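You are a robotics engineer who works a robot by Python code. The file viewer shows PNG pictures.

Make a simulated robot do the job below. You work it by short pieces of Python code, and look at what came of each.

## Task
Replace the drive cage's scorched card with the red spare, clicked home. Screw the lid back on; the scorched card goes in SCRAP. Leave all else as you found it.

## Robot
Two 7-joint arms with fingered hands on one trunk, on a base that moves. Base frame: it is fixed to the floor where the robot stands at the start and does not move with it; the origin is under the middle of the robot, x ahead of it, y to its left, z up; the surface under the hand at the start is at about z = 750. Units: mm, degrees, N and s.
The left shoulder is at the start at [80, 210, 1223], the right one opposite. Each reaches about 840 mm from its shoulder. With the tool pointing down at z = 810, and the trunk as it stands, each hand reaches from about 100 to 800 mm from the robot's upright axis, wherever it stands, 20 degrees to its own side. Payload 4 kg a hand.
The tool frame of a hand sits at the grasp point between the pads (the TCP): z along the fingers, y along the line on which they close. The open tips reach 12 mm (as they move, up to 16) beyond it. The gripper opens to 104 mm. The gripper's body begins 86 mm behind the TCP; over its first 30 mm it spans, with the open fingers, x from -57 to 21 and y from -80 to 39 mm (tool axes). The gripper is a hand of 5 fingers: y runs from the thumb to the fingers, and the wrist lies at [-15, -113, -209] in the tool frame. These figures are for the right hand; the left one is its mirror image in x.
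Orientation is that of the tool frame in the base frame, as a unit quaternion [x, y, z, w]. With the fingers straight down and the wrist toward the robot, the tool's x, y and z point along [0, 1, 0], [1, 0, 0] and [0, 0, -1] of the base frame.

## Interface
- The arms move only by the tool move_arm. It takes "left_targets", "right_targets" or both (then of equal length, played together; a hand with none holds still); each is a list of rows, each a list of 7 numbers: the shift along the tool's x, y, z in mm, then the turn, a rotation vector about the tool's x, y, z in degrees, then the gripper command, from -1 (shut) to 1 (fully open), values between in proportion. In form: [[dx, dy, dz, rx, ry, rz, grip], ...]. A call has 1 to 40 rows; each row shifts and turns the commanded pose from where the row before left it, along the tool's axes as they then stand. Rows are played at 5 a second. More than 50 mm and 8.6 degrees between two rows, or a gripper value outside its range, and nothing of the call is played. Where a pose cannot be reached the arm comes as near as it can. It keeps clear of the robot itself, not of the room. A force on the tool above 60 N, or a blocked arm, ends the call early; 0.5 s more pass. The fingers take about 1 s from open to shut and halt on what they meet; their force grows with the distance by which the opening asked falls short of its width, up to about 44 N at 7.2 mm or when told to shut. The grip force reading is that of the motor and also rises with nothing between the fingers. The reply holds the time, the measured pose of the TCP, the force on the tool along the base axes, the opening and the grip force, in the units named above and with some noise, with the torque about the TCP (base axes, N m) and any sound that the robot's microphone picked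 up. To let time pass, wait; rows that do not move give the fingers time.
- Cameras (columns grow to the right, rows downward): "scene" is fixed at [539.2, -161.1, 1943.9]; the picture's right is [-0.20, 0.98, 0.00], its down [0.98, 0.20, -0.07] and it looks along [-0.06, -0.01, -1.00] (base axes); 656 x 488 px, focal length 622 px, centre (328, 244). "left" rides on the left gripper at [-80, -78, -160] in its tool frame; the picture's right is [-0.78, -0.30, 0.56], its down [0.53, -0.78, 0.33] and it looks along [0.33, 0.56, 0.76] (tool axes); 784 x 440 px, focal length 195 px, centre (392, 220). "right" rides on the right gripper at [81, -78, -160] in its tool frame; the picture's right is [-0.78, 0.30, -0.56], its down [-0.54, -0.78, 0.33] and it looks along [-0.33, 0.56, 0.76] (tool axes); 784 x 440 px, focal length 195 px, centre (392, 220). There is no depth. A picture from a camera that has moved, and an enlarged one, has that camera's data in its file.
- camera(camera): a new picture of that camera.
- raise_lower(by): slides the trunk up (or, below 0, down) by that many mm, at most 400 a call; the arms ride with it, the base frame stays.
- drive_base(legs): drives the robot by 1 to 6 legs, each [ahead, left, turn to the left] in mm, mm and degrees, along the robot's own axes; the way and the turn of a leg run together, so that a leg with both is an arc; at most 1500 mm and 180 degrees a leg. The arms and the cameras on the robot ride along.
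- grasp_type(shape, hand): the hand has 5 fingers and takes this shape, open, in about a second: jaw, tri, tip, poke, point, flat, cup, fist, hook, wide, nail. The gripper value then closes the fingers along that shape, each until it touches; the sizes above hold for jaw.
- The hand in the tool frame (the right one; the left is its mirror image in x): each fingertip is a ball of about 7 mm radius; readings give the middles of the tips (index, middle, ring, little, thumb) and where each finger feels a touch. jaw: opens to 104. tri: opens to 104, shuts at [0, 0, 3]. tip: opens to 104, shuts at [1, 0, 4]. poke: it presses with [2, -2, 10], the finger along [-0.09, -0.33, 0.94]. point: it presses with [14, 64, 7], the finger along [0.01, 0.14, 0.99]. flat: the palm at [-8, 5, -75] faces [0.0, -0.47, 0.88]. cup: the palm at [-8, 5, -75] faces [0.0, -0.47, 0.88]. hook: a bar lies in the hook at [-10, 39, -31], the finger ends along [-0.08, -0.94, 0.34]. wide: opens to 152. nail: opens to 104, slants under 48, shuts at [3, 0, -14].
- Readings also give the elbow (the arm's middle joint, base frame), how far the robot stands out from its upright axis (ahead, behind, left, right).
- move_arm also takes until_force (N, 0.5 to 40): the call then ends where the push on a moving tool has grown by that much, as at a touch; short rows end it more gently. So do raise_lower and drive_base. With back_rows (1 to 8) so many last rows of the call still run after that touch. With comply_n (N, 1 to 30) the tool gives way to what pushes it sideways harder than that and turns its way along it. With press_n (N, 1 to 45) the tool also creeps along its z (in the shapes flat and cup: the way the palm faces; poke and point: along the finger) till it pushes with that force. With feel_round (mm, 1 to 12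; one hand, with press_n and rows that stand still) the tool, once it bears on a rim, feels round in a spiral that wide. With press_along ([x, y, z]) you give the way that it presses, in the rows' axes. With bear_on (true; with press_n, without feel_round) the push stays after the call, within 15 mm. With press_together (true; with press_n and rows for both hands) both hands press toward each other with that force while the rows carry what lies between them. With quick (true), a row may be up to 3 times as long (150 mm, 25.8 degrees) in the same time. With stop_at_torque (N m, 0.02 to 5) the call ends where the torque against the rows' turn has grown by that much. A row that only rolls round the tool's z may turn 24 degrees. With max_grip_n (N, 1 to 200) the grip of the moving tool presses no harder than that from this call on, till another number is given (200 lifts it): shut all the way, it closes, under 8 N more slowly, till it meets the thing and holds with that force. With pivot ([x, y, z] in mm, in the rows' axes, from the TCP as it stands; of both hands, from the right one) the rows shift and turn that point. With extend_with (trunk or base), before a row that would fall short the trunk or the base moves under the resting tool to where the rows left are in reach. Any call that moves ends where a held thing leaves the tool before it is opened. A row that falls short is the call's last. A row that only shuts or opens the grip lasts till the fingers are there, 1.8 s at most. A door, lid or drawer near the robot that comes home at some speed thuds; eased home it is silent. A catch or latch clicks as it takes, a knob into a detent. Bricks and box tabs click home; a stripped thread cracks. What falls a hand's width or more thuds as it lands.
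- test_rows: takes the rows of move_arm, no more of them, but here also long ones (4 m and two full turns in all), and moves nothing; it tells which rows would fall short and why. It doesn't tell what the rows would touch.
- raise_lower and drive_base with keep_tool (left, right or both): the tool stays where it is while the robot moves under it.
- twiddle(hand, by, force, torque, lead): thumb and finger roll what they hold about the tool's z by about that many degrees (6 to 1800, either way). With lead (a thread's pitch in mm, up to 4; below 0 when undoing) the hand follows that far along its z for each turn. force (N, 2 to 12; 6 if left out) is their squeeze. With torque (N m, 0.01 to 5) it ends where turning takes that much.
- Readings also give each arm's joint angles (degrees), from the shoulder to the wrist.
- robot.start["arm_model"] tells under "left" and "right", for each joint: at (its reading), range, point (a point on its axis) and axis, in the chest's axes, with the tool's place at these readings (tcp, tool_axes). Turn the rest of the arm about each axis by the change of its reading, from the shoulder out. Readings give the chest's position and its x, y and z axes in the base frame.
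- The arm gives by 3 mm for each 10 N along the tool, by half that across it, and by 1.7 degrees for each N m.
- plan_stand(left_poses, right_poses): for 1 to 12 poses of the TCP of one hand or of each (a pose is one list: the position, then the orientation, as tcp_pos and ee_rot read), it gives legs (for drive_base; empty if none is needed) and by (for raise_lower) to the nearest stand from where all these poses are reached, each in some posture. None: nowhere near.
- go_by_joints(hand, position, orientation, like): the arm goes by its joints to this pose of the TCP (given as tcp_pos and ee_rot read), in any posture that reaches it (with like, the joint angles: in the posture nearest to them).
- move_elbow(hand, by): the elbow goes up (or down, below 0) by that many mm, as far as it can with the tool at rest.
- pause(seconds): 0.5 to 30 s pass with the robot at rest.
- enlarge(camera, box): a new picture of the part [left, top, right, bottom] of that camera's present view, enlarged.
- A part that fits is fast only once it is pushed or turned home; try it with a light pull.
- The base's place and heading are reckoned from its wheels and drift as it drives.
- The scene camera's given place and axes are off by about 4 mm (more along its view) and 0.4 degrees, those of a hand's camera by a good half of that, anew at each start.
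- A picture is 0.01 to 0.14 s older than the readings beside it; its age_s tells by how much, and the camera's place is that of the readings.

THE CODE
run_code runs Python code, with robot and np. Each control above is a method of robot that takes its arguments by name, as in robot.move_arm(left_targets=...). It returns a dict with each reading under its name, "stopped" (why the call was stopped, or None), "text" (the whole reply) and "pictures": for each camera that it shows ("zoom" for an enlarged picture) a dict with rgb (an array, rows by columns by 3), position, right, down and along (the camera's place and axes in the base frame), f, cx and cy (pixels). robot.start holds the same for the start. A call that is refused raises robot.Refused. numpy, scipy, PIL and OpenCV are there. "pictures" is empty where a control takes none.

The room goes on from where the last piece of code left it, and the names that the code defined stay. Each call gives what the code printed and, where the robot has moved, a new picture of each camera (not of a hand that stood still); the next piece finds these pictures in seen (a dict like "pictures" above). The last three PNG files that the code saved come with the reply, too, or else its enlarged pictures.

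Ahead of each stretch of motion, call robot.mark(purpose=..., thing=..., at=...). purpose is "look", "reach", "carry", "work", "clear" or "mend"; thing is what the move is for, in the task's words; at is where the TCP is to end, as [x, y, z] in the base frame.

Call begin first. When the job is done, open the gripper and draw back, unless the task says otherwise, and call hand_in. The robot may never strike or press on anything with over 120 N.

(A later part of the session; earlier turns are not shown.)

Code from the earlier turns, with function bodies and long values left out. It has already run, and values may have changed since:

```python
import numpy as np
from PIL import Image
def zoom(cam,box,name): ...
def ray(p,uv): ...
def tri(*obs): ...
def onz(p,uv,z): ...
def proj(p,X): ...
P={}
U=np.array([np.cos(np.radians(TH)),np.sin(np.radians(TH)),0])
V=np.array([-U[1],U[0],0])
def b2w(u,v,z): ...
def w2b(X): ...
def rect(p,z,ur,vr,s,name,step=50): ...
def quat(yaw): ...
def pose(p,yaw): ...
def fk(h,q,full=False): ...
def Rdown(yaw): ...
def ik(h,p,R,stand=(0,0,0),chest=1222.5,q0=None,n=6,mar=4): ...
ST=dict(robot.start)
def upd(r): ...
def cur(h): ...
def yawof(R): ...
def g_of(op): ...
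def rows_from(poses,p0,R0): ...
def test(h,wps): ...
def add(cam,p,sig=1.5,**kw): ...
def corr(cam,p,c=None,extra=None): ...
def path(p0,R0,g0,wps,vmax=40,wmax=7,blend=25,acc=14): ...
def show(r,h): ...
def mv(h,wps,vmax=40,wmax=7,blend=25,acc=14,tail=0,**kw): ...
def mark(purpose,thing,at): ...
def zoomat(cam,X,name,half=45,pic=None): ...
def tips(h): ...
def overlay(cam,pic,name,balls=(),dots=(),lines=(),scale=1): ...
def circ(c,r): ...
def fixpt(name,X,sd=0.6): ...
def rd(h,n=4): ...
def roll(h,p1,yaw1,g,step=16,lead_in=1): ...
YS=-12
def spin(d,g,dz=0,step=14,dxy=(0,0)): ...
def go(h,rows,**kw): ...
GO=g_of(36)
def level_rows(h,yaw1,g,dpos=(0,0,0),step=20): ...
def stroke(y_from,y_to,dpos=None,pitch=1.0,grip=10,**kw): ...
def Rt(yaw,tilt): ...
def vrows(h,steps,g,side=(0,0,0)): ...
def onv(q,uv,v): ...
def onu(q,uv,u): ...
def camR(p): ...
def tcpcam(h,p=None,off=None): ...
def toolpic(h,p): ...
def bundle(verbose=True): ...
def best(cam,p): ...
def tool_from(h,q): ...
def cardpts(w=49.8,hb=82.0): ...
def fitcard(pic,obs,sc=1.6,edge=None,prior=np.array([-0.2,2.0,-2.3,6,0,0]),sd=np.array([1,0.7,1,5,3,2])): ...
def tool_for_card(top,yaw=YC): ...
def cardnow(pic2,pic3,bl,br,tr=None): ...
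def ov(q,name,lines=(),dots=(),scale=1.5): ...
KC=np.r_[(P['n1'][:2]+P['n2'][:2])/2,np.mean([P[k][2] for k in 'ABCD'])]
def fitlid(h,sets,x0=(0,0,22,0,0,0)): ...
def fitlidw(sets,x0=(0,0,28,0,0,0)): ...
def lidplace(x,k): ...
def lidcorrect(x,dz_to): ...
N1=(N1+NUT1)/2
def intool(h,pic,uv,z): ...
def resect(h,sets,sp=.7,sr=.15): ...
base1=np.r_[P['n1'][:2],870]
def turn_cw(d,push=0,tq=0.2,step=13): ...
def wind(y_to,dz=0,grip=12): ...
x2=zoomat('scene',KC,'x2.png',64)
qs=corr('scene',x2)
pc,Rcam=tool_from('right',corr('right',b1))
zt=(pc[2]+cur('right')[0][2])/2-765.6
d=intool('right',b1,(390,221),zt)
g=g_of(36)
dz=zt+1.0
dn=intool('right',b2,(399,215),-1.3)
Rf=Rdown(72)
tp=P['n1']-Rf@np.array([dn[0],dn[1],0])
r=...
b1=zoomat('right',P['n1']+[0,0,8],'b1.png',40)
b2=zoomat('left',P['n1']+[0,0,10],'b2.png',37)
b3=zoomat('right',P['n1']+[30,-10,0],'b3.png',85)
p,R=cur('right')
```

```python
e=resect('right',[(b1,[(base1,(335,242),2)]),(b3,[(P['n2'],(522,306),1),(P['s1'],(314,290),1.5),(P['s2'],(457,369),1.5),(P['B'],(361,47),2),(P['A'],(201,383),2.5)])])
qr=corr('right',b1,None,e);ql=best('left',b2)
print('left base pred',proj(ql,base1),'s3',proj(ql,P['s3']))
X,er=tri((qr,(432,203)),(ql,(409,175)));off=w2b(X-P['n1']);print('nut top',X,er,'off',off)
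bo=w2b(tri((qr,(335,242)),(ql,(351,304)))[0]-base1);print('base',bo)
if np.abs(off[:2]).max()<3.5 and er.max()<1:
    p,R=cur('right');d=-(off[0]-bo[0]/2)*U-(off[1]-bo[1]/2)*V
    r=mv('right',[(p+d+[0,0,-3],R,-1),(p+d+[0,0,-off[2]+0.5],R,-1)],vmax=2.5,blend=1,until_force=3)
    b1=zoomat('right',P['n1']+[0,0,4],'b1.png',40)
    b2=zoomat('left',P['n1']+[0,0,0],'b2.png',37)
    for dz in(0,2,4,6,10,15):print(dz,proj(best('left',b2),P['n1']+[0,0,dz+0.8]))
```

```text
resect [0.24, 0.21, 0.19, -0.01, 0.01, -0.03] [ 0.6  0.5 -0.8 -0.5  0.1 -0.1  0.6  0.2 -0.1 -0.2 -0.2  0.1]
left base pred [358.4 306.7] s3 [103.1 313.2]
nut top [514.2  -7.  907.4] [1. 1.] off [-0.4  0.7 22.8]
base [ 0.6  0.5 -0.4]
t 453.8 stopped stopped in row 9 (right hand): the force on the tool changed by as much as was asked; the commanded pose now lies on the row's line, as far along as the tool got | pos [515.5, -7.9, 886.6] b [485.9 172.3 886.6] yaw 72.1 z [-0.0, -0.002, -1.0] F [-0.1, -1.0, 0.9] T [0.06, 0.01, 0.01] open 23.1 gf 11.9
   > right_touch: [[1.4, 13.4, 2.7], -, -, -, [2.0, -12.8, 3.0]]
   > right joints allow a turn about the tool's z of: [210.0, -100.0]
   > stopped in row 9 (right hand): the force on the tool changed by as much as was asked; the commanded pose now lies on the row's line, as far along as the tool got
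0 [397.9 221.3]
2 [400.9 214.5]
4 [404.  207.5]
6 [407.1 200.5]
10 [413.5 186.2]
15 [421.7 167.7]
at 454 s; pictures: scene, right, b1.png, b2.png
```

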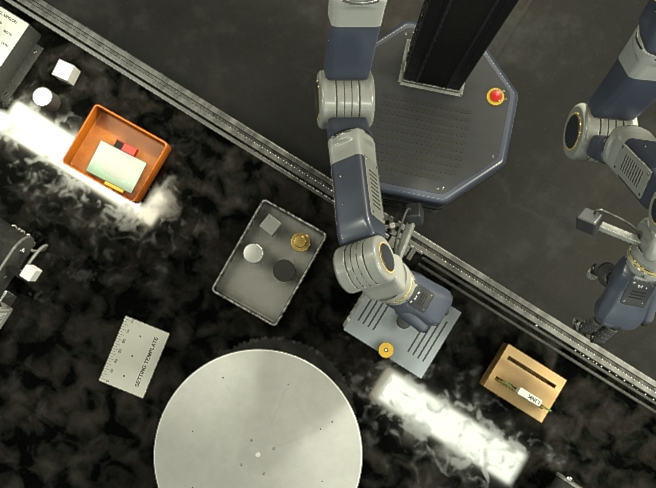

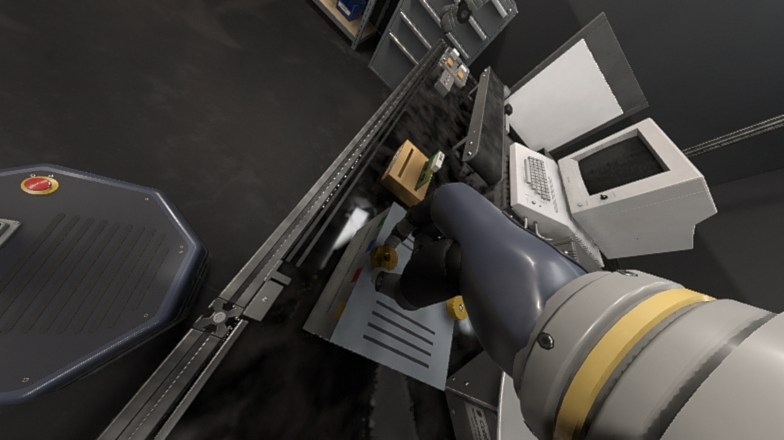

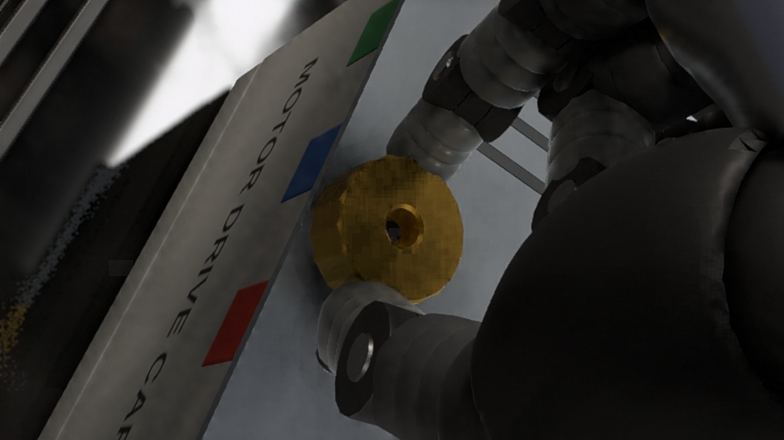

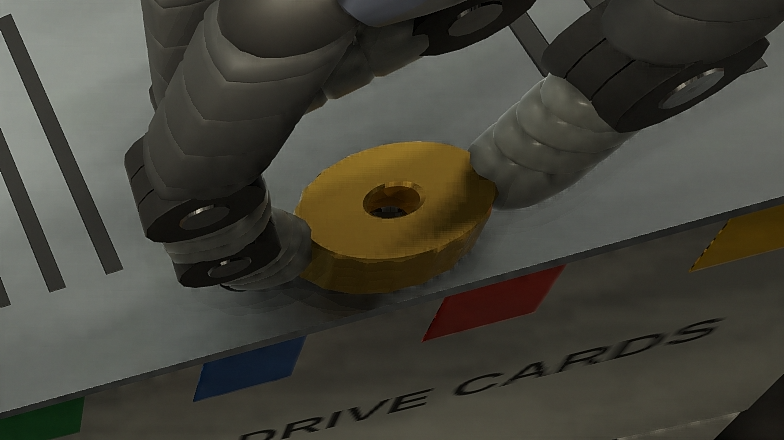

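```python
PV=[0.8,0.0,0]
mark('work','near lid nut',P['n1']+[0,0,-1])
def zcam(): return (tool_from('right',corr('right',robot.camera(camera='right')['pictures']['right']))[0][2]+cur('right')[0][2])/2
def wind(y_to,zwant,grip=12):
    y=yawof(cur('right')[1]);dz=float(np.clip(zcam()-zwant,-1,1.5));dz=dz if abs(dz)>0.5 else 0
    return go('right',[[0,0,0,0,0,0,GO]]+spin(y_to-y,GO,0,step=20)+[[0,0,dz,0,0,0,GO],[0,0,0,0,0,0,-1]],max_grip_n=grip,pivot=PV)
r=turn_cw(100,push=1.0,tq=0.15);tot=100
for i in range(7):
    if r['stopped'] or np.linalg.norm(r['right_wrist_force'])>8 or abs(r['right_ft_torque'][2])>0.1 or 'heard' in r['text']:break
    r=wind(122,884.2+max(0,3.4-tot/360))
    if i==1:b0=zoomat('right',P['n1'],'b0.png',40)
    r=turn_cw(150,push=0.5 if i<1 else 0,tq=0.15);tot+=150
print(i,tot,zcam())
b1=zoomat('right',P['n1']+[0,0,0],'b1.png',40)
```

```text
t 456.1 stopped None | pos [512.7, -7.5, 886.5] b [483.2 171.7 886.5] yaw -28.0 z [0.003, -0.001, -1.0] F [-0.2, 0.0, 2.0] T [-0.01, -0.03, 0.04] open 23.1 gf 12.0
   > right_touch: [[0.3, 13.6, 3.2], -, -, -, [-0.1, -12.3, 2.9]]
   > right joints allow a turn about the tool's z of: [110.0, -200.0]
t 460.6 stopped None | pos [514.9, -6.6, 888.2] b [484.9 173.3 888.2] yaw 122.0 z [-0.001, -0.004, -1.0] F [-0.1, 0.1, 0.6] T [0.01, 0.03, 0.0] open 22.7 gf 12.1
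   > right_touch: [[0.5, 13.2, 4.0], -, -, -, [0.3, -12.2, 2.7]]
   > right joints allow a turn about the tool's z of: [260.0, -50.0]
t 464.3 stopped None | pos [514.0, -8.2, 886.6] b [484.6 171.5 886.6] yaw -28.0 z [0.0, -0.004, -1.0] F [0.1, -0.8, 1.5] T [-0.01, 0.02, 0.0] open 20.8 gf 11.5
   > right_touch: [[0.6, 11.5, 4.3], -, -, -, [0.9, -12.6, 1.7]]
   > right joints allow a turn about the tool's z of: [110.0, -200.0]
t 469.8 stopped None | pos [515.1, -6.7, 886.9] b [485.1 173.3 886.9] yaw 121.9 z [-0.001, -0.004, -1.0] F [0.9, 2.9, -2.3] T [0.03, 0.02, -0.02] open 21.7 gf 11.8
   > right_touch: [[1.0, 12.4, 4.1], -, -, -, [0.5, -13.0, 2.8]]
   > right joints allow a turn about the tool's z of: [260.0, -50.0]
t 472.8 stopped None | pos [512.6, -8.9, 884.9] b [483.6 170.3 884.9] yaw -28.2 z [0.0, -0.004, -1.0] F [2.6, 0.0, -0.7] T [0.0, -0.01, 0.01] open 18.6 gf 11.7
   > right_touch: [[0.1, 12.4, 4.3], -, -, -, [1.3, -11.9, 3.1]]
   > right joints allow a turn about the tool's z of: [110.0, -210.0]
t 477.6 stopped None | pos [514.0, -6.8, 889.5] b [484.1 172.8 889.5] yaw 122.3 z [0.001, -0.002, -1.0] F [0.1, 0.6, -0.6] T [0.03, 0.01, -0.01] open 23.5 gf 12.2
   > right_touch: [[1.4, 13.7, 4.5], -, -, -, [0.9, -12.4, 1.7]]
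   > right joints allow a turn about the tool's z of: [260.0, -50.0]
t 480.6 stopped None | pos [512.7, -8.6, 888.4] b [483.5 170.7 888.4] yaw -27.7 z [0.005, -0.004, -1.0] F [0.7, 1.4, 0.4] T [0.02, 0.0, 0.07] open 23.0 gf 12.0
   > right_touch: [[0.5, 13.2, 3.4], -, -, -, [0.1, -12.4, 3.4]]
   > right joints allow a turn about the tool's z of: [110.0, -210.0]
t 485.2 stopped None | pos [514.6, -6.5, 886.7] b [484.6 173.3 886.7] yaw 122.0 z [-0.002, -0.001, -1.0] F [1.3, 0.1, -0.4] T [0.0, 0.02, 0.02] open 23.2 gf 12.0
   > right_touch: [[0.3, 13.4, 4.3], -, -, -, [0.0, -12.7, 3.1]]
   > right joints allow a turn about the tool's z of: [260.0, -50.0]
t 488.2 stopped None | pos [512.6, -8.5, 887.0] b [483.4 170.7 887. ] yaw -28.0 z [0.005, -0.001, -1.0] F [-0.2, 2.3, -0.4] T [0.03, 0.03, 0.04] open 22.6 gf 11.6
   > right_touch: [[0.2, 13.7, 3.6], -, -, -, [0.7, -12.3, 1.9]]
   > right joints allow a turn about the tool's z of: [110.0, -210.0]
t 493.2 stopped None | pos [513.4, -7.1, 885.0] b [483.7 172.3 885. ] yaw 122.0 z [-0.0, -0.006, -1.0] F [0.7, -0.5, 0.4] T [0.04, 0.01, 0.01] open 21.2 gf 11.9
   > right_touch: [[0.4, 13.7, 3.3], -, -, -, [0.6, -12.6, 2.9]]
   > right joints allow a turn about the tool's z of: [260.0, -50.0]
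t 496.2 stopped None | pos [512.2, -8.3, 886.5] b [483.  170.8 886.5] yaw -28.0 z [0.002, 0.001, -1.0] F [0.1, 1.7, -0.7] T [-0.01, -0.05, 0.03] open 20.8 gf 12.0
   > right_touch: [[0.9, 13.8, 4.1], -, -, -, [2.2, -10.9, 2.7]]
   > right joints allow a turn about the tool's z of: [110.0, -200.0]
t 500.9 stopped None | pos [513.3, -4.8, 884.3] b [482.8 174.4 884.3] yaw 121.9 z [-0.004, -0.001, -1.0] F [-2.1, 2.5, -0.2] T [0.03, -0.02, 0.04] open 17.3 gf 12.7
   > right_touch: [[0.1, 11.8, 4.9], -, -, -, [-0.1, -12.0, 2.7]]
   > right joints allow a turn about the tool's z of: [260.0, -50.0]
t 504.0 stopped None | pos [513.7, -7.3, 885.0] b [484.  172.2 885. ] yaw -28.2 z [0.002, 0.001, -1.0] F [3.0, 0.7, -0.5] T [0.0, -0.01, 0.02] open 17.3 gf 11.8
   > right_touch: [[0.0, 11.8, 4.3], -, -, -, [0.2, -12.6, 2.9]]
   > right joints allow a turn about the tool's z of: [110.0, -200.0]
t 508.7 stopped None | pos [513.9, -7.7, 884.7] b [484.4 171.9 884.7] yaw 122.0 z [0.0, 0.0, -1.0] F [0.2, 0.6, 0.1] T [0.03, 0.0, -0.04] open 21.6 gf 12.0
   > right_touch: [[0.8, 13.4, 3.3], -, -, -, [0.3, -11.7, 3.1]]
   > right joints allow a turn about the tool's z of: [260.0, -50.0]
t 511.7 stopped None | pos [513.4, -6.8, 884.8] b [483.6 172.6 884.8] yaw -28.2 z [0.008, -0.002, -1.0] F [2.0, 2.3, 0.0] T [-0.02, 0.01, 0.01] open 19.5 gf 12.5
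   > right_touch: [[0.8, 12.6, 4.2], -, -, -, [1.0, -12.1, 3.1]]
   > right joints allow a turn about the tool's z of: [110.0, -200.0]
6 1150 885.1608012230529
at 512 s; pictures: scene, right, b0.png, b1.png
```

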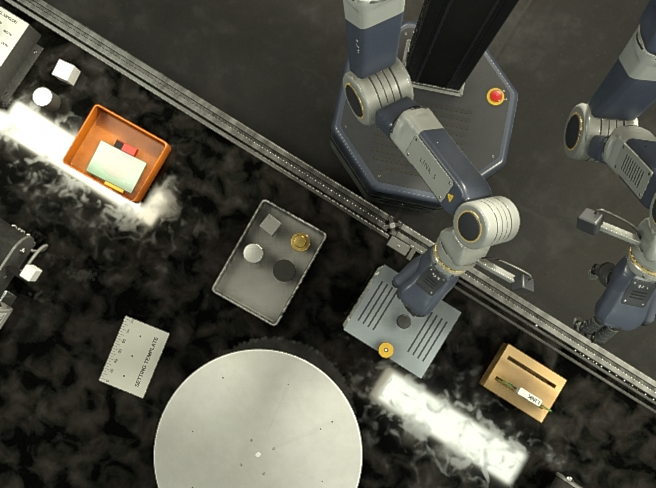

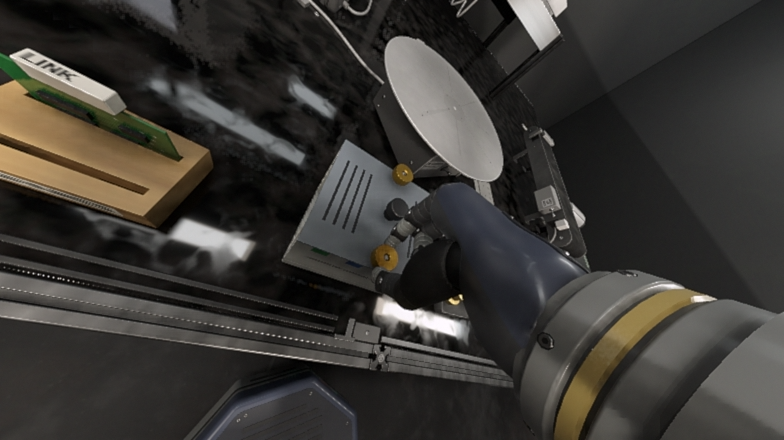

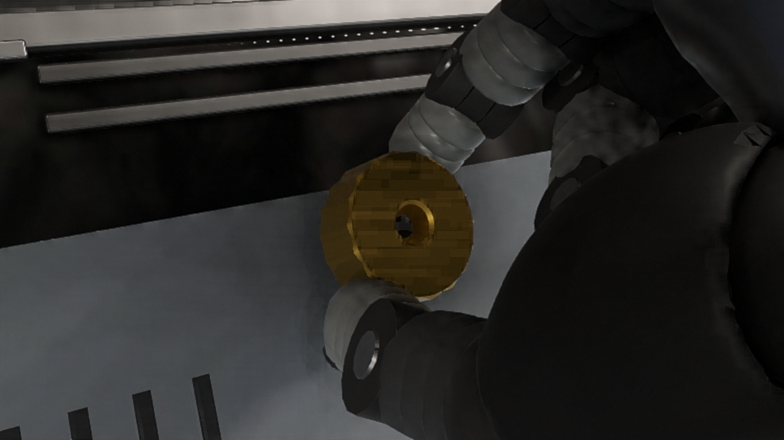

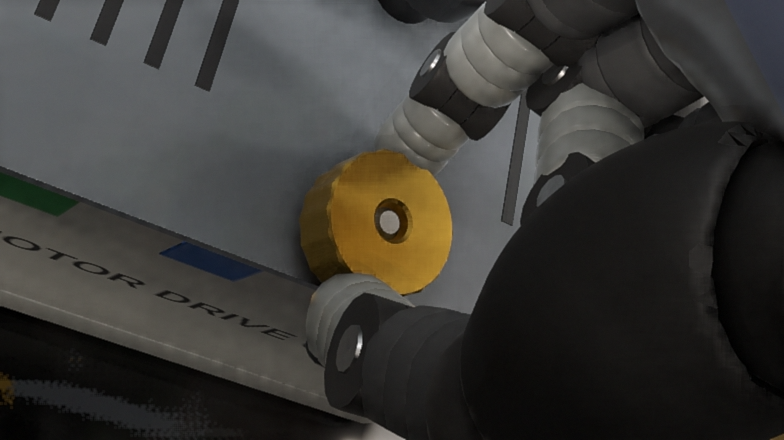

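```python
for i in range(2):
    r=wind(122,884.0,grip=16)
    r=go('right',spin(-150,-1,0,step=9 if i==0 else 6),pivot=PV,stop_at_torque=0.15)
    if r['stopped'] or abs(r['right_ft_torque'][2])>0.1 or 'heard' in r['text']:break
print(i,r['right_fingertips'],zcam())
b1=zoomat('right',P['n1']+[0,0,0],'b1.png',40)
```

```text
t 516.3 stopped None | pos [513.6, -7.4, 882.8] b [484.  172.1 882.8] yaw 122.4 z [-0.001, -0.002, -1.0] F [-0.3, -0.3, 0.0] T [-0.01, 0.01, -0.01] open 22.7 gf 15.8
   > right_touch: [[0.4, 12.3, 4.0], -, -, -, [-0.1, -12.7, 3.2]]
   > right joints allow a turn about the tool's z of: [260.0, -50.0]
t 520.4 stopped None | pos [513.1, -7.7, 883.1] b [483.6 171.6 883.1] yaw -27.7 z [0.002, 0.001, -1.0] F [1.2, 2.8, -0.4] T [0.01, -0.01, 0.05] open 20.6 gf 16.4
   > right_touch: [[0.2, 12.6, 4.2], -, -, -, [1.2, -12.1, 3.7]]
   > right joints allow a turn about the tool's z of: [110.0, -200.0]
t 524.7 stopped None | pos [512.9, -6.9, 883.0] b [483.1 172.3 883. ] yaw 122.2 z [-0.001, -0.002, -1.0] F [-0.1, 0.1, -0.4] T [0.0, 0.02, -0.02] open 20.1 gf 16.4
   > right_touch: [[0.6, 11.8, 4.2], -, -, -, [0.6, -13.0, 2.5]]
   > right joints allow a turn about the tool's z of: [260.0, -50.0]
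t 527.1 stopped stopped in row 8 (right hand): the torque grew by the amount asked; the commanded pose is now the measured one | pos [512.9, -7.4, 883.1] b [483.3 171.8 883.1] yaw 84.5 z [-0.004, -0.006, -1.0] F [0.2, 0.8, 0.2] T [0.05, 0.03, 0.15] open 18.4 gf 16.6
   > right_touch: [[1.1, 12.6, 4.2], -, -, -, [-0.1, -12.6, 2.8]]
   > right joints allow a turn about the tool's z of: [220.0, -90.0]
   > stopped in row 8 (right hand): the torque grew by the amount asked; the commanded pose is now the measured one
1 [[2.8, 17.2, 4.1], [-8.0, -2.0, -59.3], [-24.9, -4.5, -64.0], [-37.2, -5.2, -70.4], [-0.3, -18.0, 2.8]] 883.2194919712906
at 527 s; pictures: scene, right, b1.png
```

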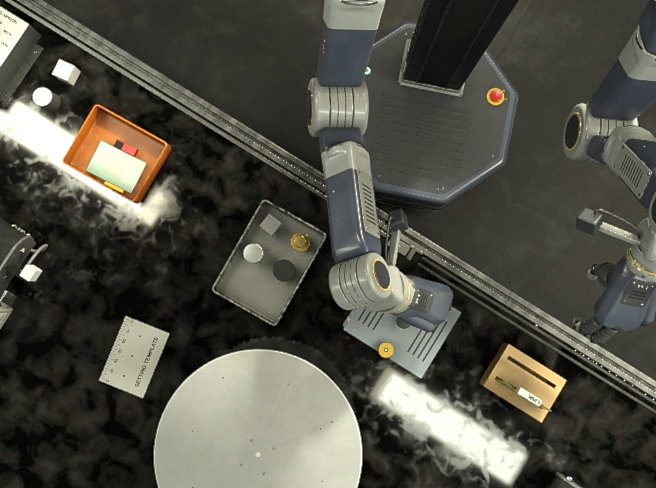

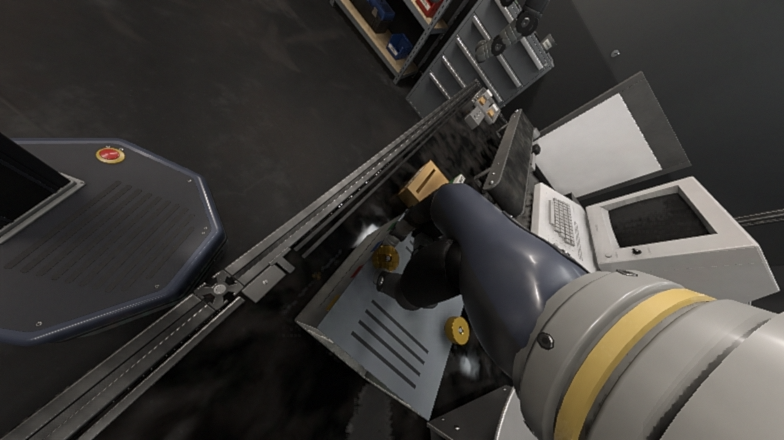

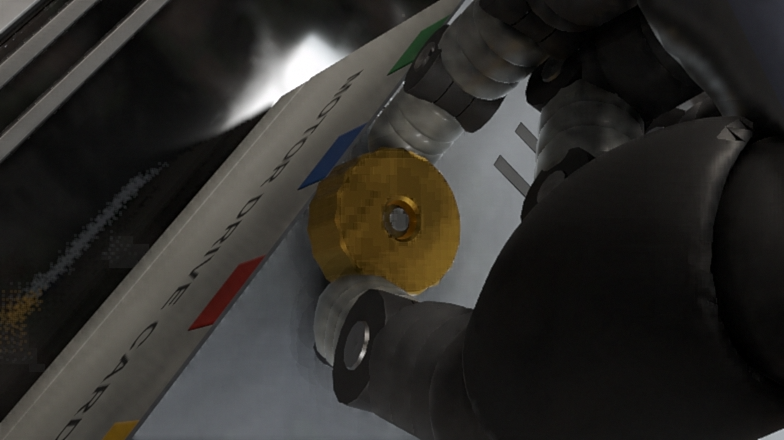

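```python
for i in range(3):
    r=go('right',[[0,0,0,0,0,3,-1],[0,0,0,0,0,3,-1]],pivot=PV,max_grip_n=20)
    ft=r['right_fingertips'];print('   tips',ft[0],ft[4])
    if r['stopped'] or abs(r['right_ft_torque'][2])>0.26 or 'heard' in r['text'] or np.linalg.norm(r['right_wrist_force'])>6 or max(abs(ft[0][0]),abs(ft[4][0]))>5.5:break
b2=zoomat('right',P['n1']+[0,0,0],'b2.png',40)
```

```text
t 527.9 stopped None | pos [512.6, -7.2, 883.0] b [483.  171.9 883. ] yaw 78.9 z [0.002, -0.0, -1.0] F [0.0, 1.0, -0.8] T [0.04, 0.0, 0.18] open 18.1 gf 20.7
   > right_touch: [[-0.6, 13.0, 3.3], -, -, -, [-0.2, -13.0, 2.5]]
   > right joints allow a turn about the tool's z of: [220.0, -90.0]
   tips [0.2, 15.9, 4.3] [-0.3, -18.0, 2.8]
t 528.8 stopped None | pos [511.2, -5.9, 883.0] b [481.2 172.7 883. ] yaw 72.8 z [-0.01, -0.0, -1.0] F [-6.4, 10.9, 0.2] T [0.04, 0.01, -0.02] open 18.0 gf 20.1
   > right_touch: [[0.1, 10.4, 3.2], -, -, -, [6.5, -5.6, -1.2]]
   > right joints allow a turn about the tool's z of: [210.0, -100.0]
   tips [1.4, 15.0, 3.2] [12.0, -6.5, 0.0]
at 529 s; pictures: scene, right, b2.png
```

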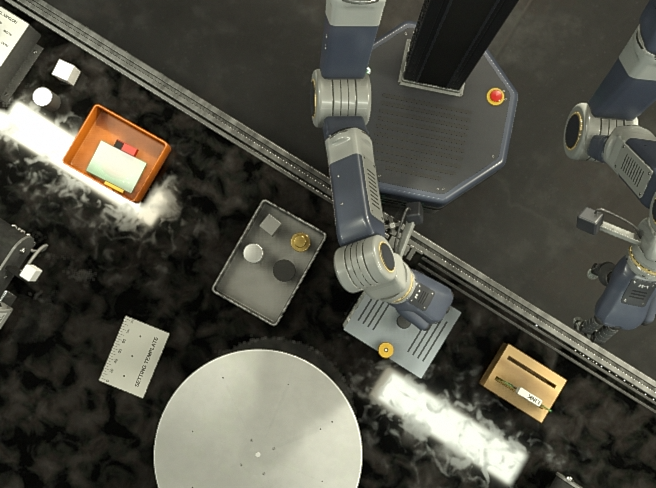

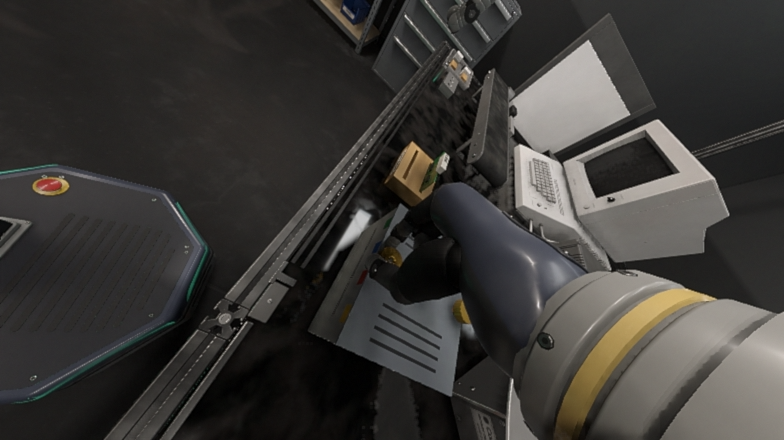

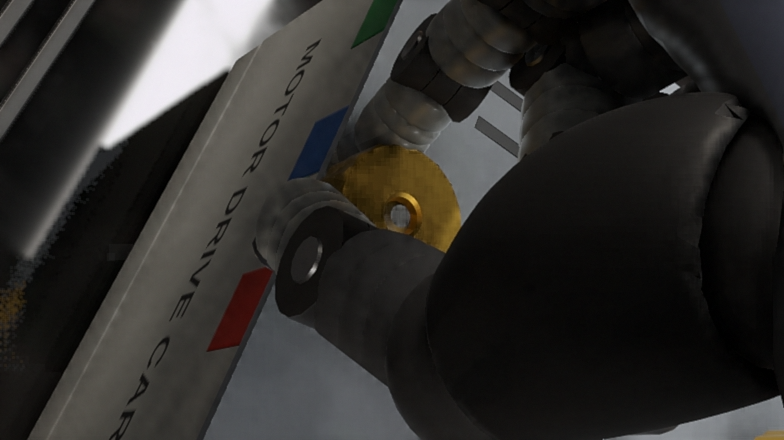

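```python
RH=np.array([421.3,-181.4,999.4])
mark('clear','near lid nut',RH)
r=go('right',[[0,0,0,0,0,0,g_of(38)]])
print(r['right_fingertips'])
b2=zoomat('right',P['n1']+[0,0,0],'b2.png',40)
b3=zoomat('left',P['n1']+[0,0,0],'b3.png',37)
```

```text
t 532.5 stopped None | pos [503.6, -2.4, 885.3] b [472.9 173.3 885.3] yaw 72.1 z [-0.016, -0.001, -1.0] F [-16.3, 6.1, 7.6] T [-0.23, 0.08, -0.55] open 40.3 gf 0.1
   > right_touch: [-, -, -, -, [-4.0, -31.1, 1.5]]
   > right joints allow a turn about the tool's z of: [210.0, -100.0]
[[0.9, 26.6, 3.9], [-8.5, -3.8, -48.2], [-25.3, -7.3, -55.8], [-36.8, -8.4, -61.4], [3.8, -27.8, 1.9]]
at 532 s; pictures: scene, right, b2.png, b3.png
```

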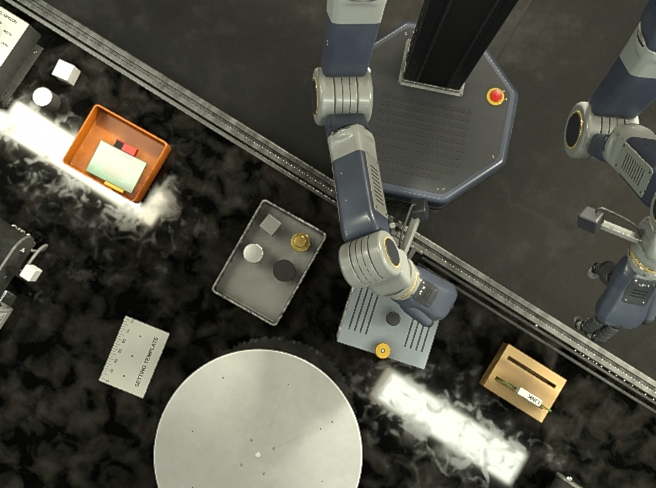

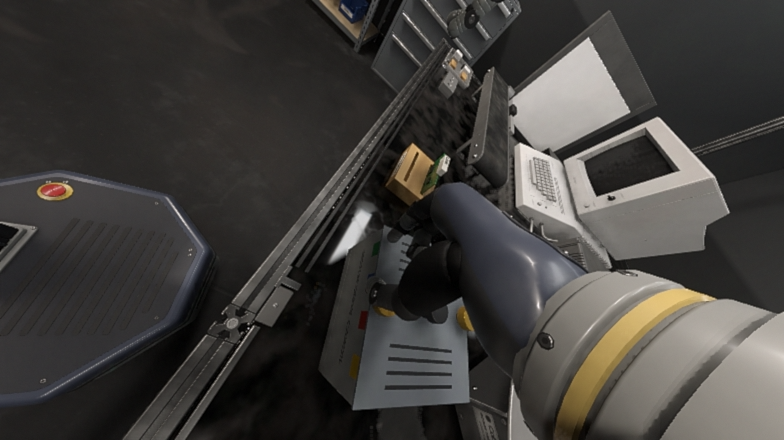

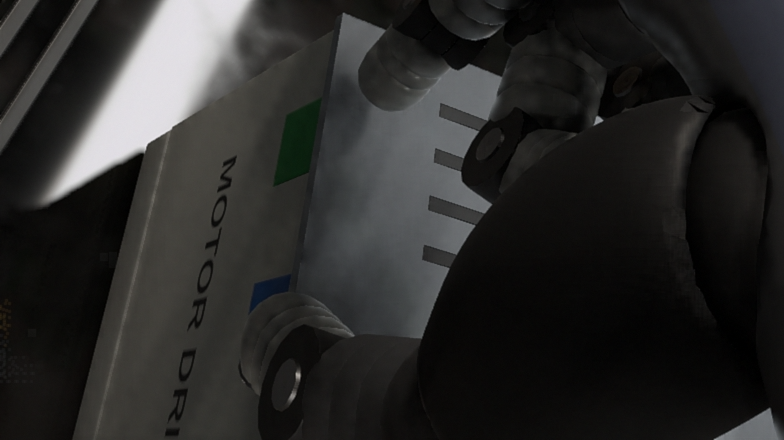

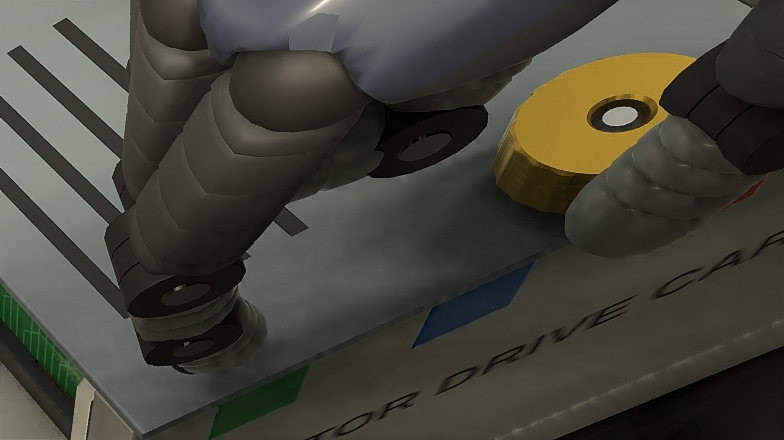

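```python
y1=zoomat('scene',KC-15*V,'y1.png',70)
y2=zoomat('left',KC-[0,0,30],'y2.png',115)
y3=robot.enlarge(camera='right',box=[260,200,560,425])['pictures']['zoom'];Image.fromarray(y3['rgb']).save('y3.png')
```

```text
at 532 s; pictures: y1.png, y2.png, y3.png
```

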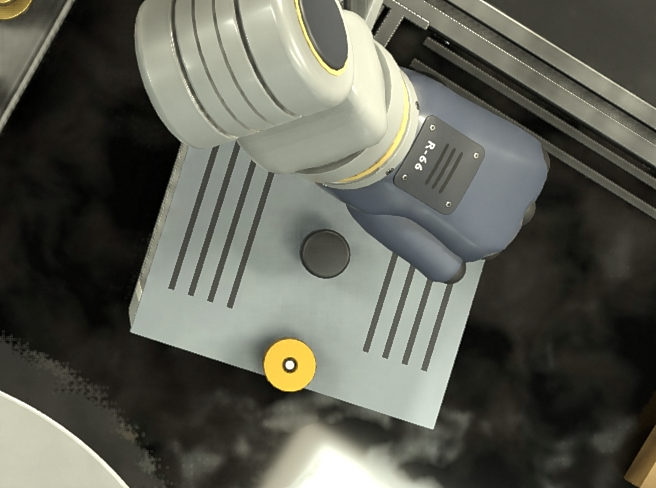

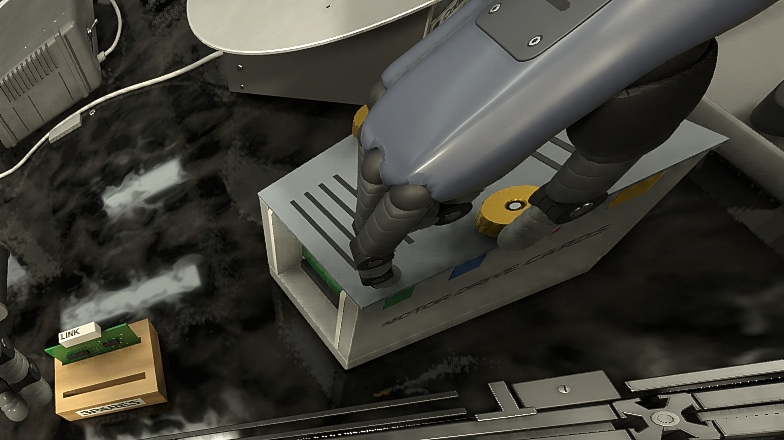

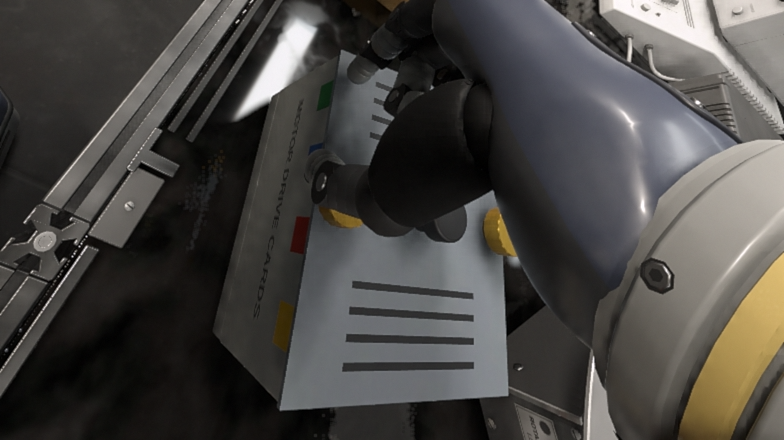

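```python
xk=fitlidw([(corr('scene',y1),dict(C=(433,429),D=(130,332),s2=(231,307),s4=(366,351)),1),(best('left',y2),dict(C=(258,194),B=(362,307),A=(728,139)),1),(corr('right',y3),dict(A=(280,410),D=(508,397),s1=(353,285),s2=(473,296),B=(341,50)),1.5)],x0=(0,-15,0,0,0,14))
NN=lidplace(xk,'o1')+[0,0,15.3];print('near nut',NN,w2b(NN))
p,R=cur('right');print('nut in tool',R.T@(NN-p),'thumb',tips('right')[4],'index',tips('right')[0],'F tool',R.T@np.array(ST['right_wrist_force']))
```

```text
lid du,dv,dz,ru,rv,rz [5.8, -17.94, -0.18, -0.02, -0.8, 14.52] res [-0.5 -0.1  0.4  0.1 -2.6  2.2 -1.4  1.6  1.8 -1.6  2.3  1.1  1.6 -0.7
 -0.4 -3.   0.5 -2.5 -1.  -2.7  0.4 -1.5 -1.2 -1.4]
  holes-studs [  7.6 -32.  -15.7] [  4.   -3.9 -14.2]
near nut [510.3 -40.3 884.2] [492.3 140.1 884.2]
nut in tool [-18.1 -34.    1. ] thumb [491.4 -27.7 883.6] index [510.9  23.2 881.2] F tool [17.5  0.7 -7.3]
at 532 s; pictures: none, as the robot has not moved
```

```python
mark('mend','drive cage and near lid nut',NN+[0,0,-1.5])
g=g_of(38)
r=go('right',[[3,0.3,0,0,0,0,g],[4,0.5,-0.7,0,0,0,g],[4,0.5,-1.3,0,0,0,g],[3,0.3,-1,0,0,0,g]])
if np.linalg.norm(r['right_wrist_force'])<4:
    p,R=cur('right')
    r=mv('right',[(p+[0,0,24],R,g),(NN+[0,0,27],Rdown(83),g),(NN+[0,0,18],Rdown(83),g)],vmax=14,acc=7,blend=8)
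b1=zoomat('right',NN,'b1.png',45)
b2=zoomat('left',NN,'b2.png',45)
y1=zoomat('scene',KC-15*V,'y1.png',70)
```

```text
t 533.8 stopped None | pos [497.2, -1.6, 886.9] b [466.6 171.8 886.9] yaw 71.9 z [-0.009, -0.005, -1.0] F [-7.8, 3.1, 0.8] T [0.03, 0.01, -0.3] open 36.6 gf 0.0
   > right_touch: [-, -, -, -, [-11.2, -29.9, 2.3]]
   > right joints allow a turn about the tool's z of: [220.0, -130.0]
at 534 s; pictures: scene, right, b1.png, b2.png, y1.png
```

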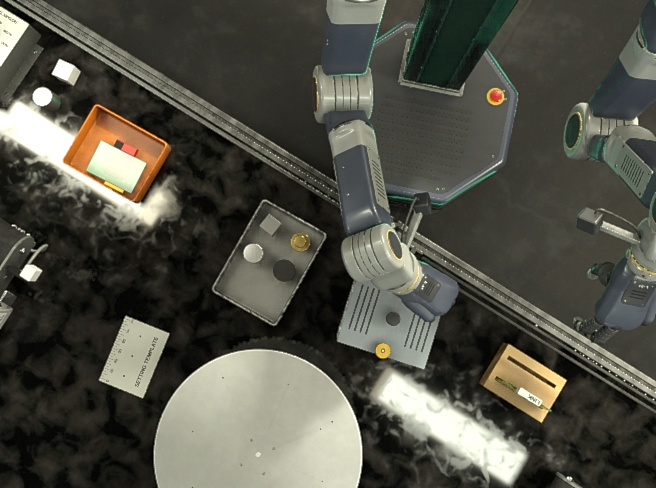

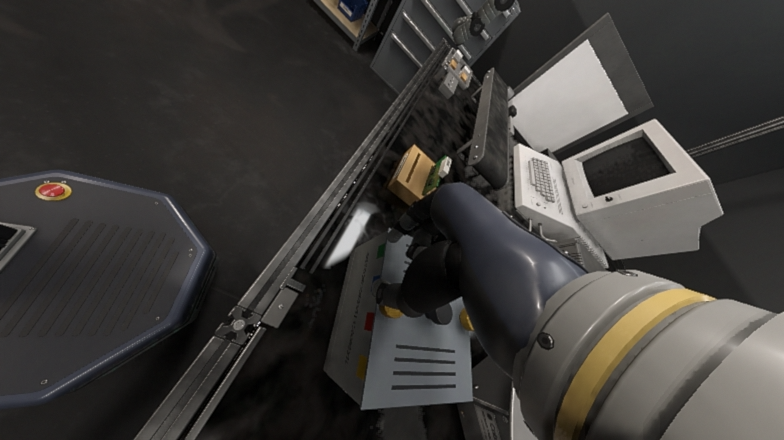

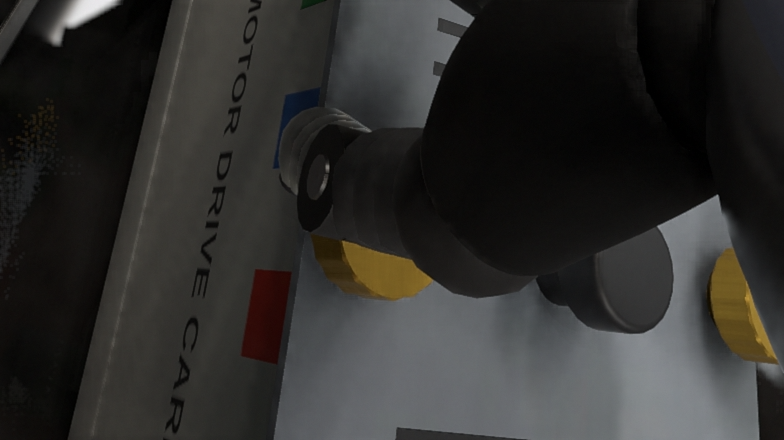

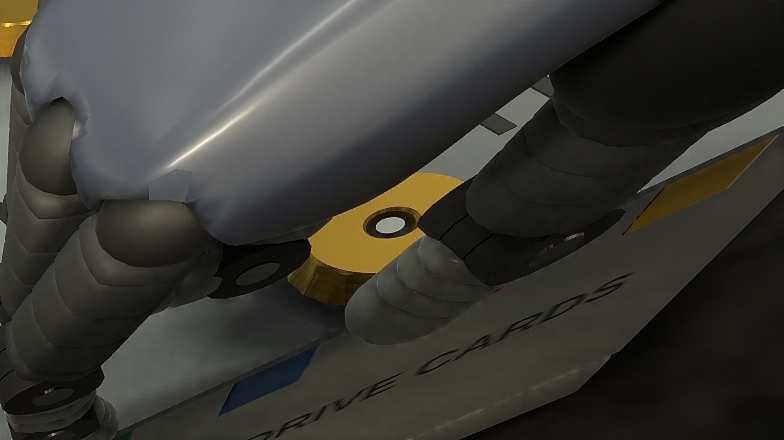

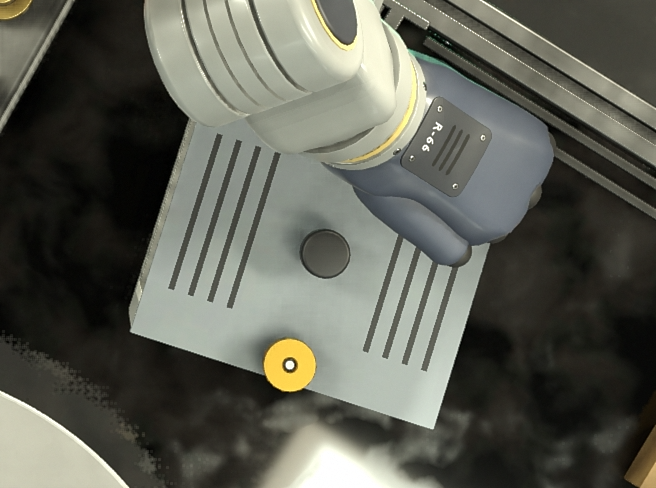

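```python
print(ST['right_fingertips'])
r=go('right',[[3,0.3,0,0,0,0,g],[4,0.5,0,0,0,0,g],[4,0.5,-0.5,0,0,0,g],[3,0.3,-0.5,0,0,0,g]])
print(r['right_fingertips'])
if np.linalg.norm(r['right_wrist_force'])<3:
    p,R=cur('right')
    r=mv('right',[(p+[0,0,24],R,g),(NN+[0,0,27],Rdown(83),g),(NN+[0,0,18],Rdown(83),g)],vmax=14,acc=7,blend=8)
    print(r['right_fingertips'])
b1=zoomat('right',NN,'b1.png',45)
b2=zoomat('left',NN,'b2.png',45)
y1=zoomat('scene',KC-15*V,'y1.png',70)
```

```text
[[0.9, 26.6, 3.9], [-8.5, -3.8, -48.2], [-25.3, -7.3, -55.8], [-36.8, -8.4, -61.4], [-4.6, -26.6, 3.2]]
t 535.7 stopped None | pos [488.4, 3.9, 886.9] b [456.4 173.9 886.9] yaw 72.3 z [-0.003, -0.004, -1.0] F [0.0, -0.6, -0.4] T [-0.01, -0.01, 0.04] open 35.8 gf 0.0
   > right joints allow a turn about the tool's z of: [220.0, -140.0]
[[0.9, 26.6, 3.9], [-8.5, -3.8, -48.2], [-25.3, -7.3, -55.8], [-36.8, -8.4, -61.4], [-0.9, -27.4, 2.7]]
t 537.7 stopped None | pos [509.7, -38.9, 900.9] b [491.3 141.2 900.9] yaw 83.1 z [0.006, -0.002, -1.0] F [0.1, -0.5, 0.0] T [0.04, -0.01, 0.02] open 35.8 gf 0.1
   > right joints allow a turn about the tool's z of: [240.0, -120.0]
[[0.9, 26.6, 3.9], [-8.5, -3.8, -48.2], [-25.3, -7.3, -55.8], [-36.8, -8.4, -61.4], [-0.9, -27.4, 2.7]]
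at 538 s; pictures: scene, right, b1.png, b2.png, y1.png
```

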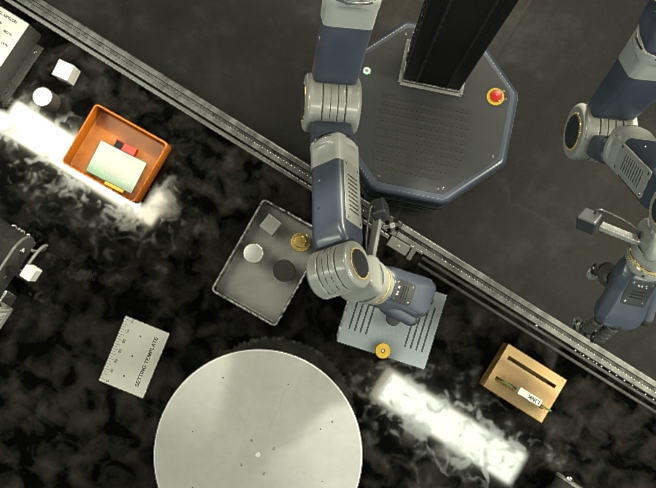

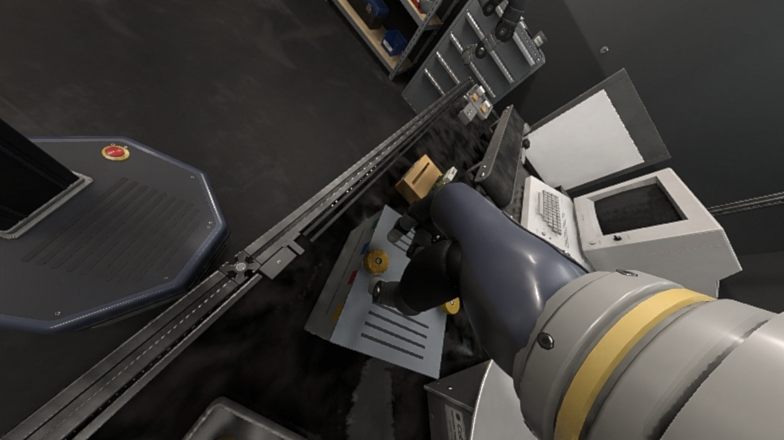

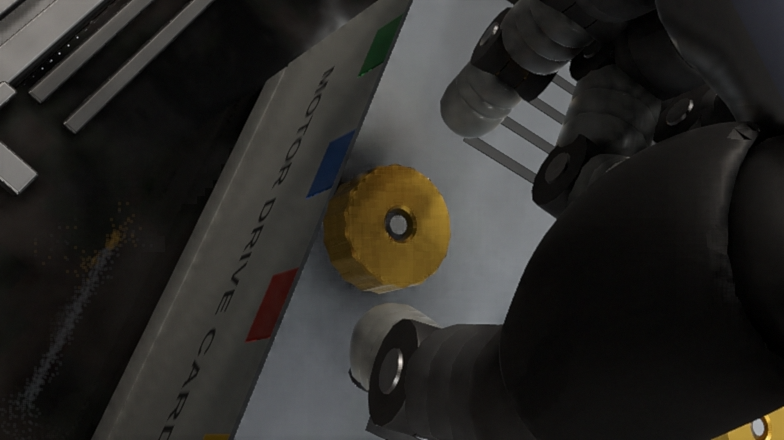

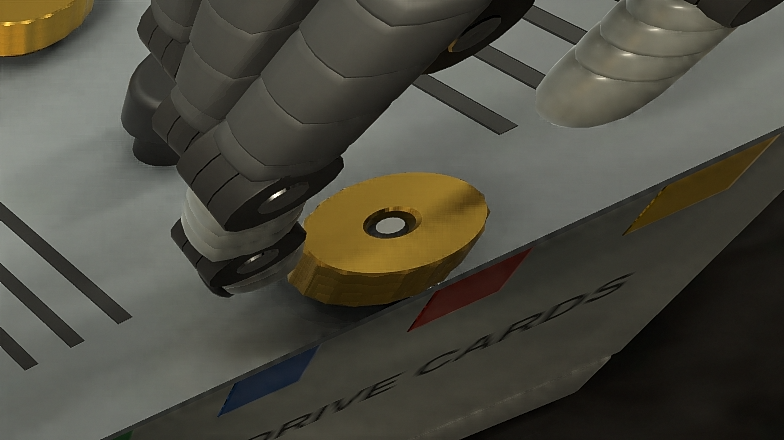

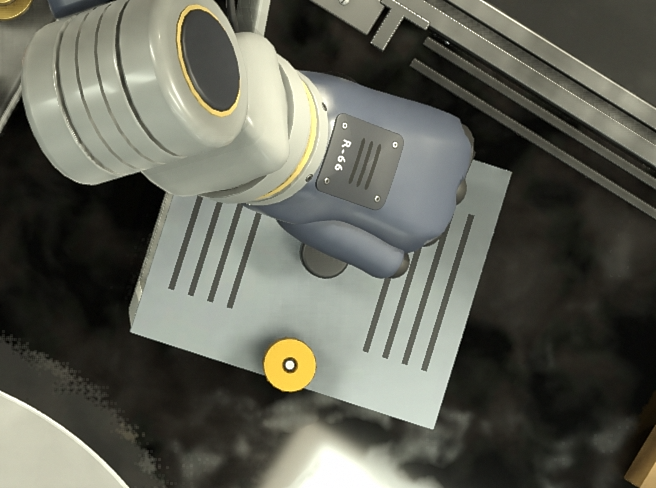

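```python
zt=zcam()-884.7
d=intool('right',b1,(399,224.5),zt);print(d,zt)
g=g_of(36);dz=zt+0.7
r=go('right',[[float(d[0])/2,float(d[1])/2,0.3*dz,0,0,0,g],[float(d[0])/2,float(d[1])/2,0.35*dz,0,0,0,g],[0,0,0.23*dz,0,0,0,g],[0,0,0.12*dz,0,0,0,g]],until_force=4)
r=go('right',[[0,0,0,0,0,0,g_of(30)],[0,0,0,0,0,0,-1]],max_grip_n=12)
print(r['right_fingertips'],zcam())
b1=zoomat('right',NN,'b1.png',45)
grip0=cur('right')
r=go('right',[[0,2,0,0,0,0,-1]]+[[0,2.5,0,0,0,0.8,-1]]*5,until_force=15)
print(r['right_fingertips'])
b2=zoomat('right',NN,'b2.png',45)
y1=zoomat('scene',KC-15*V,'y1.png',70)
```

```text
[ 0.5 -0.7 15.9] 15.88997349112401
t 538.9 stopped None | pos [510.1, -39.7, 885.0] b [491.9 140.6 885. ] yaw 83.1 z [0.006, -0.002, -1.0] F [-0.5, 0.7, 0.6] T [0.0, 0.01, 0.01] open 34.6 gf 0.0
   > right joints allow a turn about the tool's z of: [240.0, -120.0]
t 540.4 stopped None | pos [509.0, -40.3, 885.5] b [491.1 139.7 885.5] yaw 83.1 z [0.006, -0.002, -1.0] F [1.8, 0.5, 0.5] T [0.03, 0.0, -0.04] open 21.3 gf 11.9
   > right_touch: [[1.8, 12.8, 4.1], -, -, -, [-0.1, -12.0, 2.8]]
   > right joints allow a turn about the tool's z of: [240.0, -120.0]
[[1.7, 18.0, 4.6], [-8.3, -3.8, -51.5], [-24.1, -7.3, -59.8], [-36.0, -8.3, -64.7], [1.2, -16.7, 3.0]] 885.1988059501372
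t 542.1 stopped None | pos [511.2, -31.1, 885.1] b [490.  149.  885.1] yaw 79.0 z [-0.003, -0.006, -1.0] F [-2.8, -11.9, 1.4] T [-0.12, 0.02, 0.03] open 20.3 gf 11.7
   > right_touch: [[0.7, 6.9, 3.0], -, -, -, [-0.4, -18.3, 3.5]]
   > right joints allow a turn about the tool's z of: [230.0, -120.0]
[[0.7, 11.3, 2.3], [-8.4, -3.1, -59.4], [-25.7, -3.6, -65.8], [-36.4, -6.0, -71.0], [0.0, -24.0, 4.5]]
at 542 s; pictures: scene, right, b1.png, b2.png, y1.png
```

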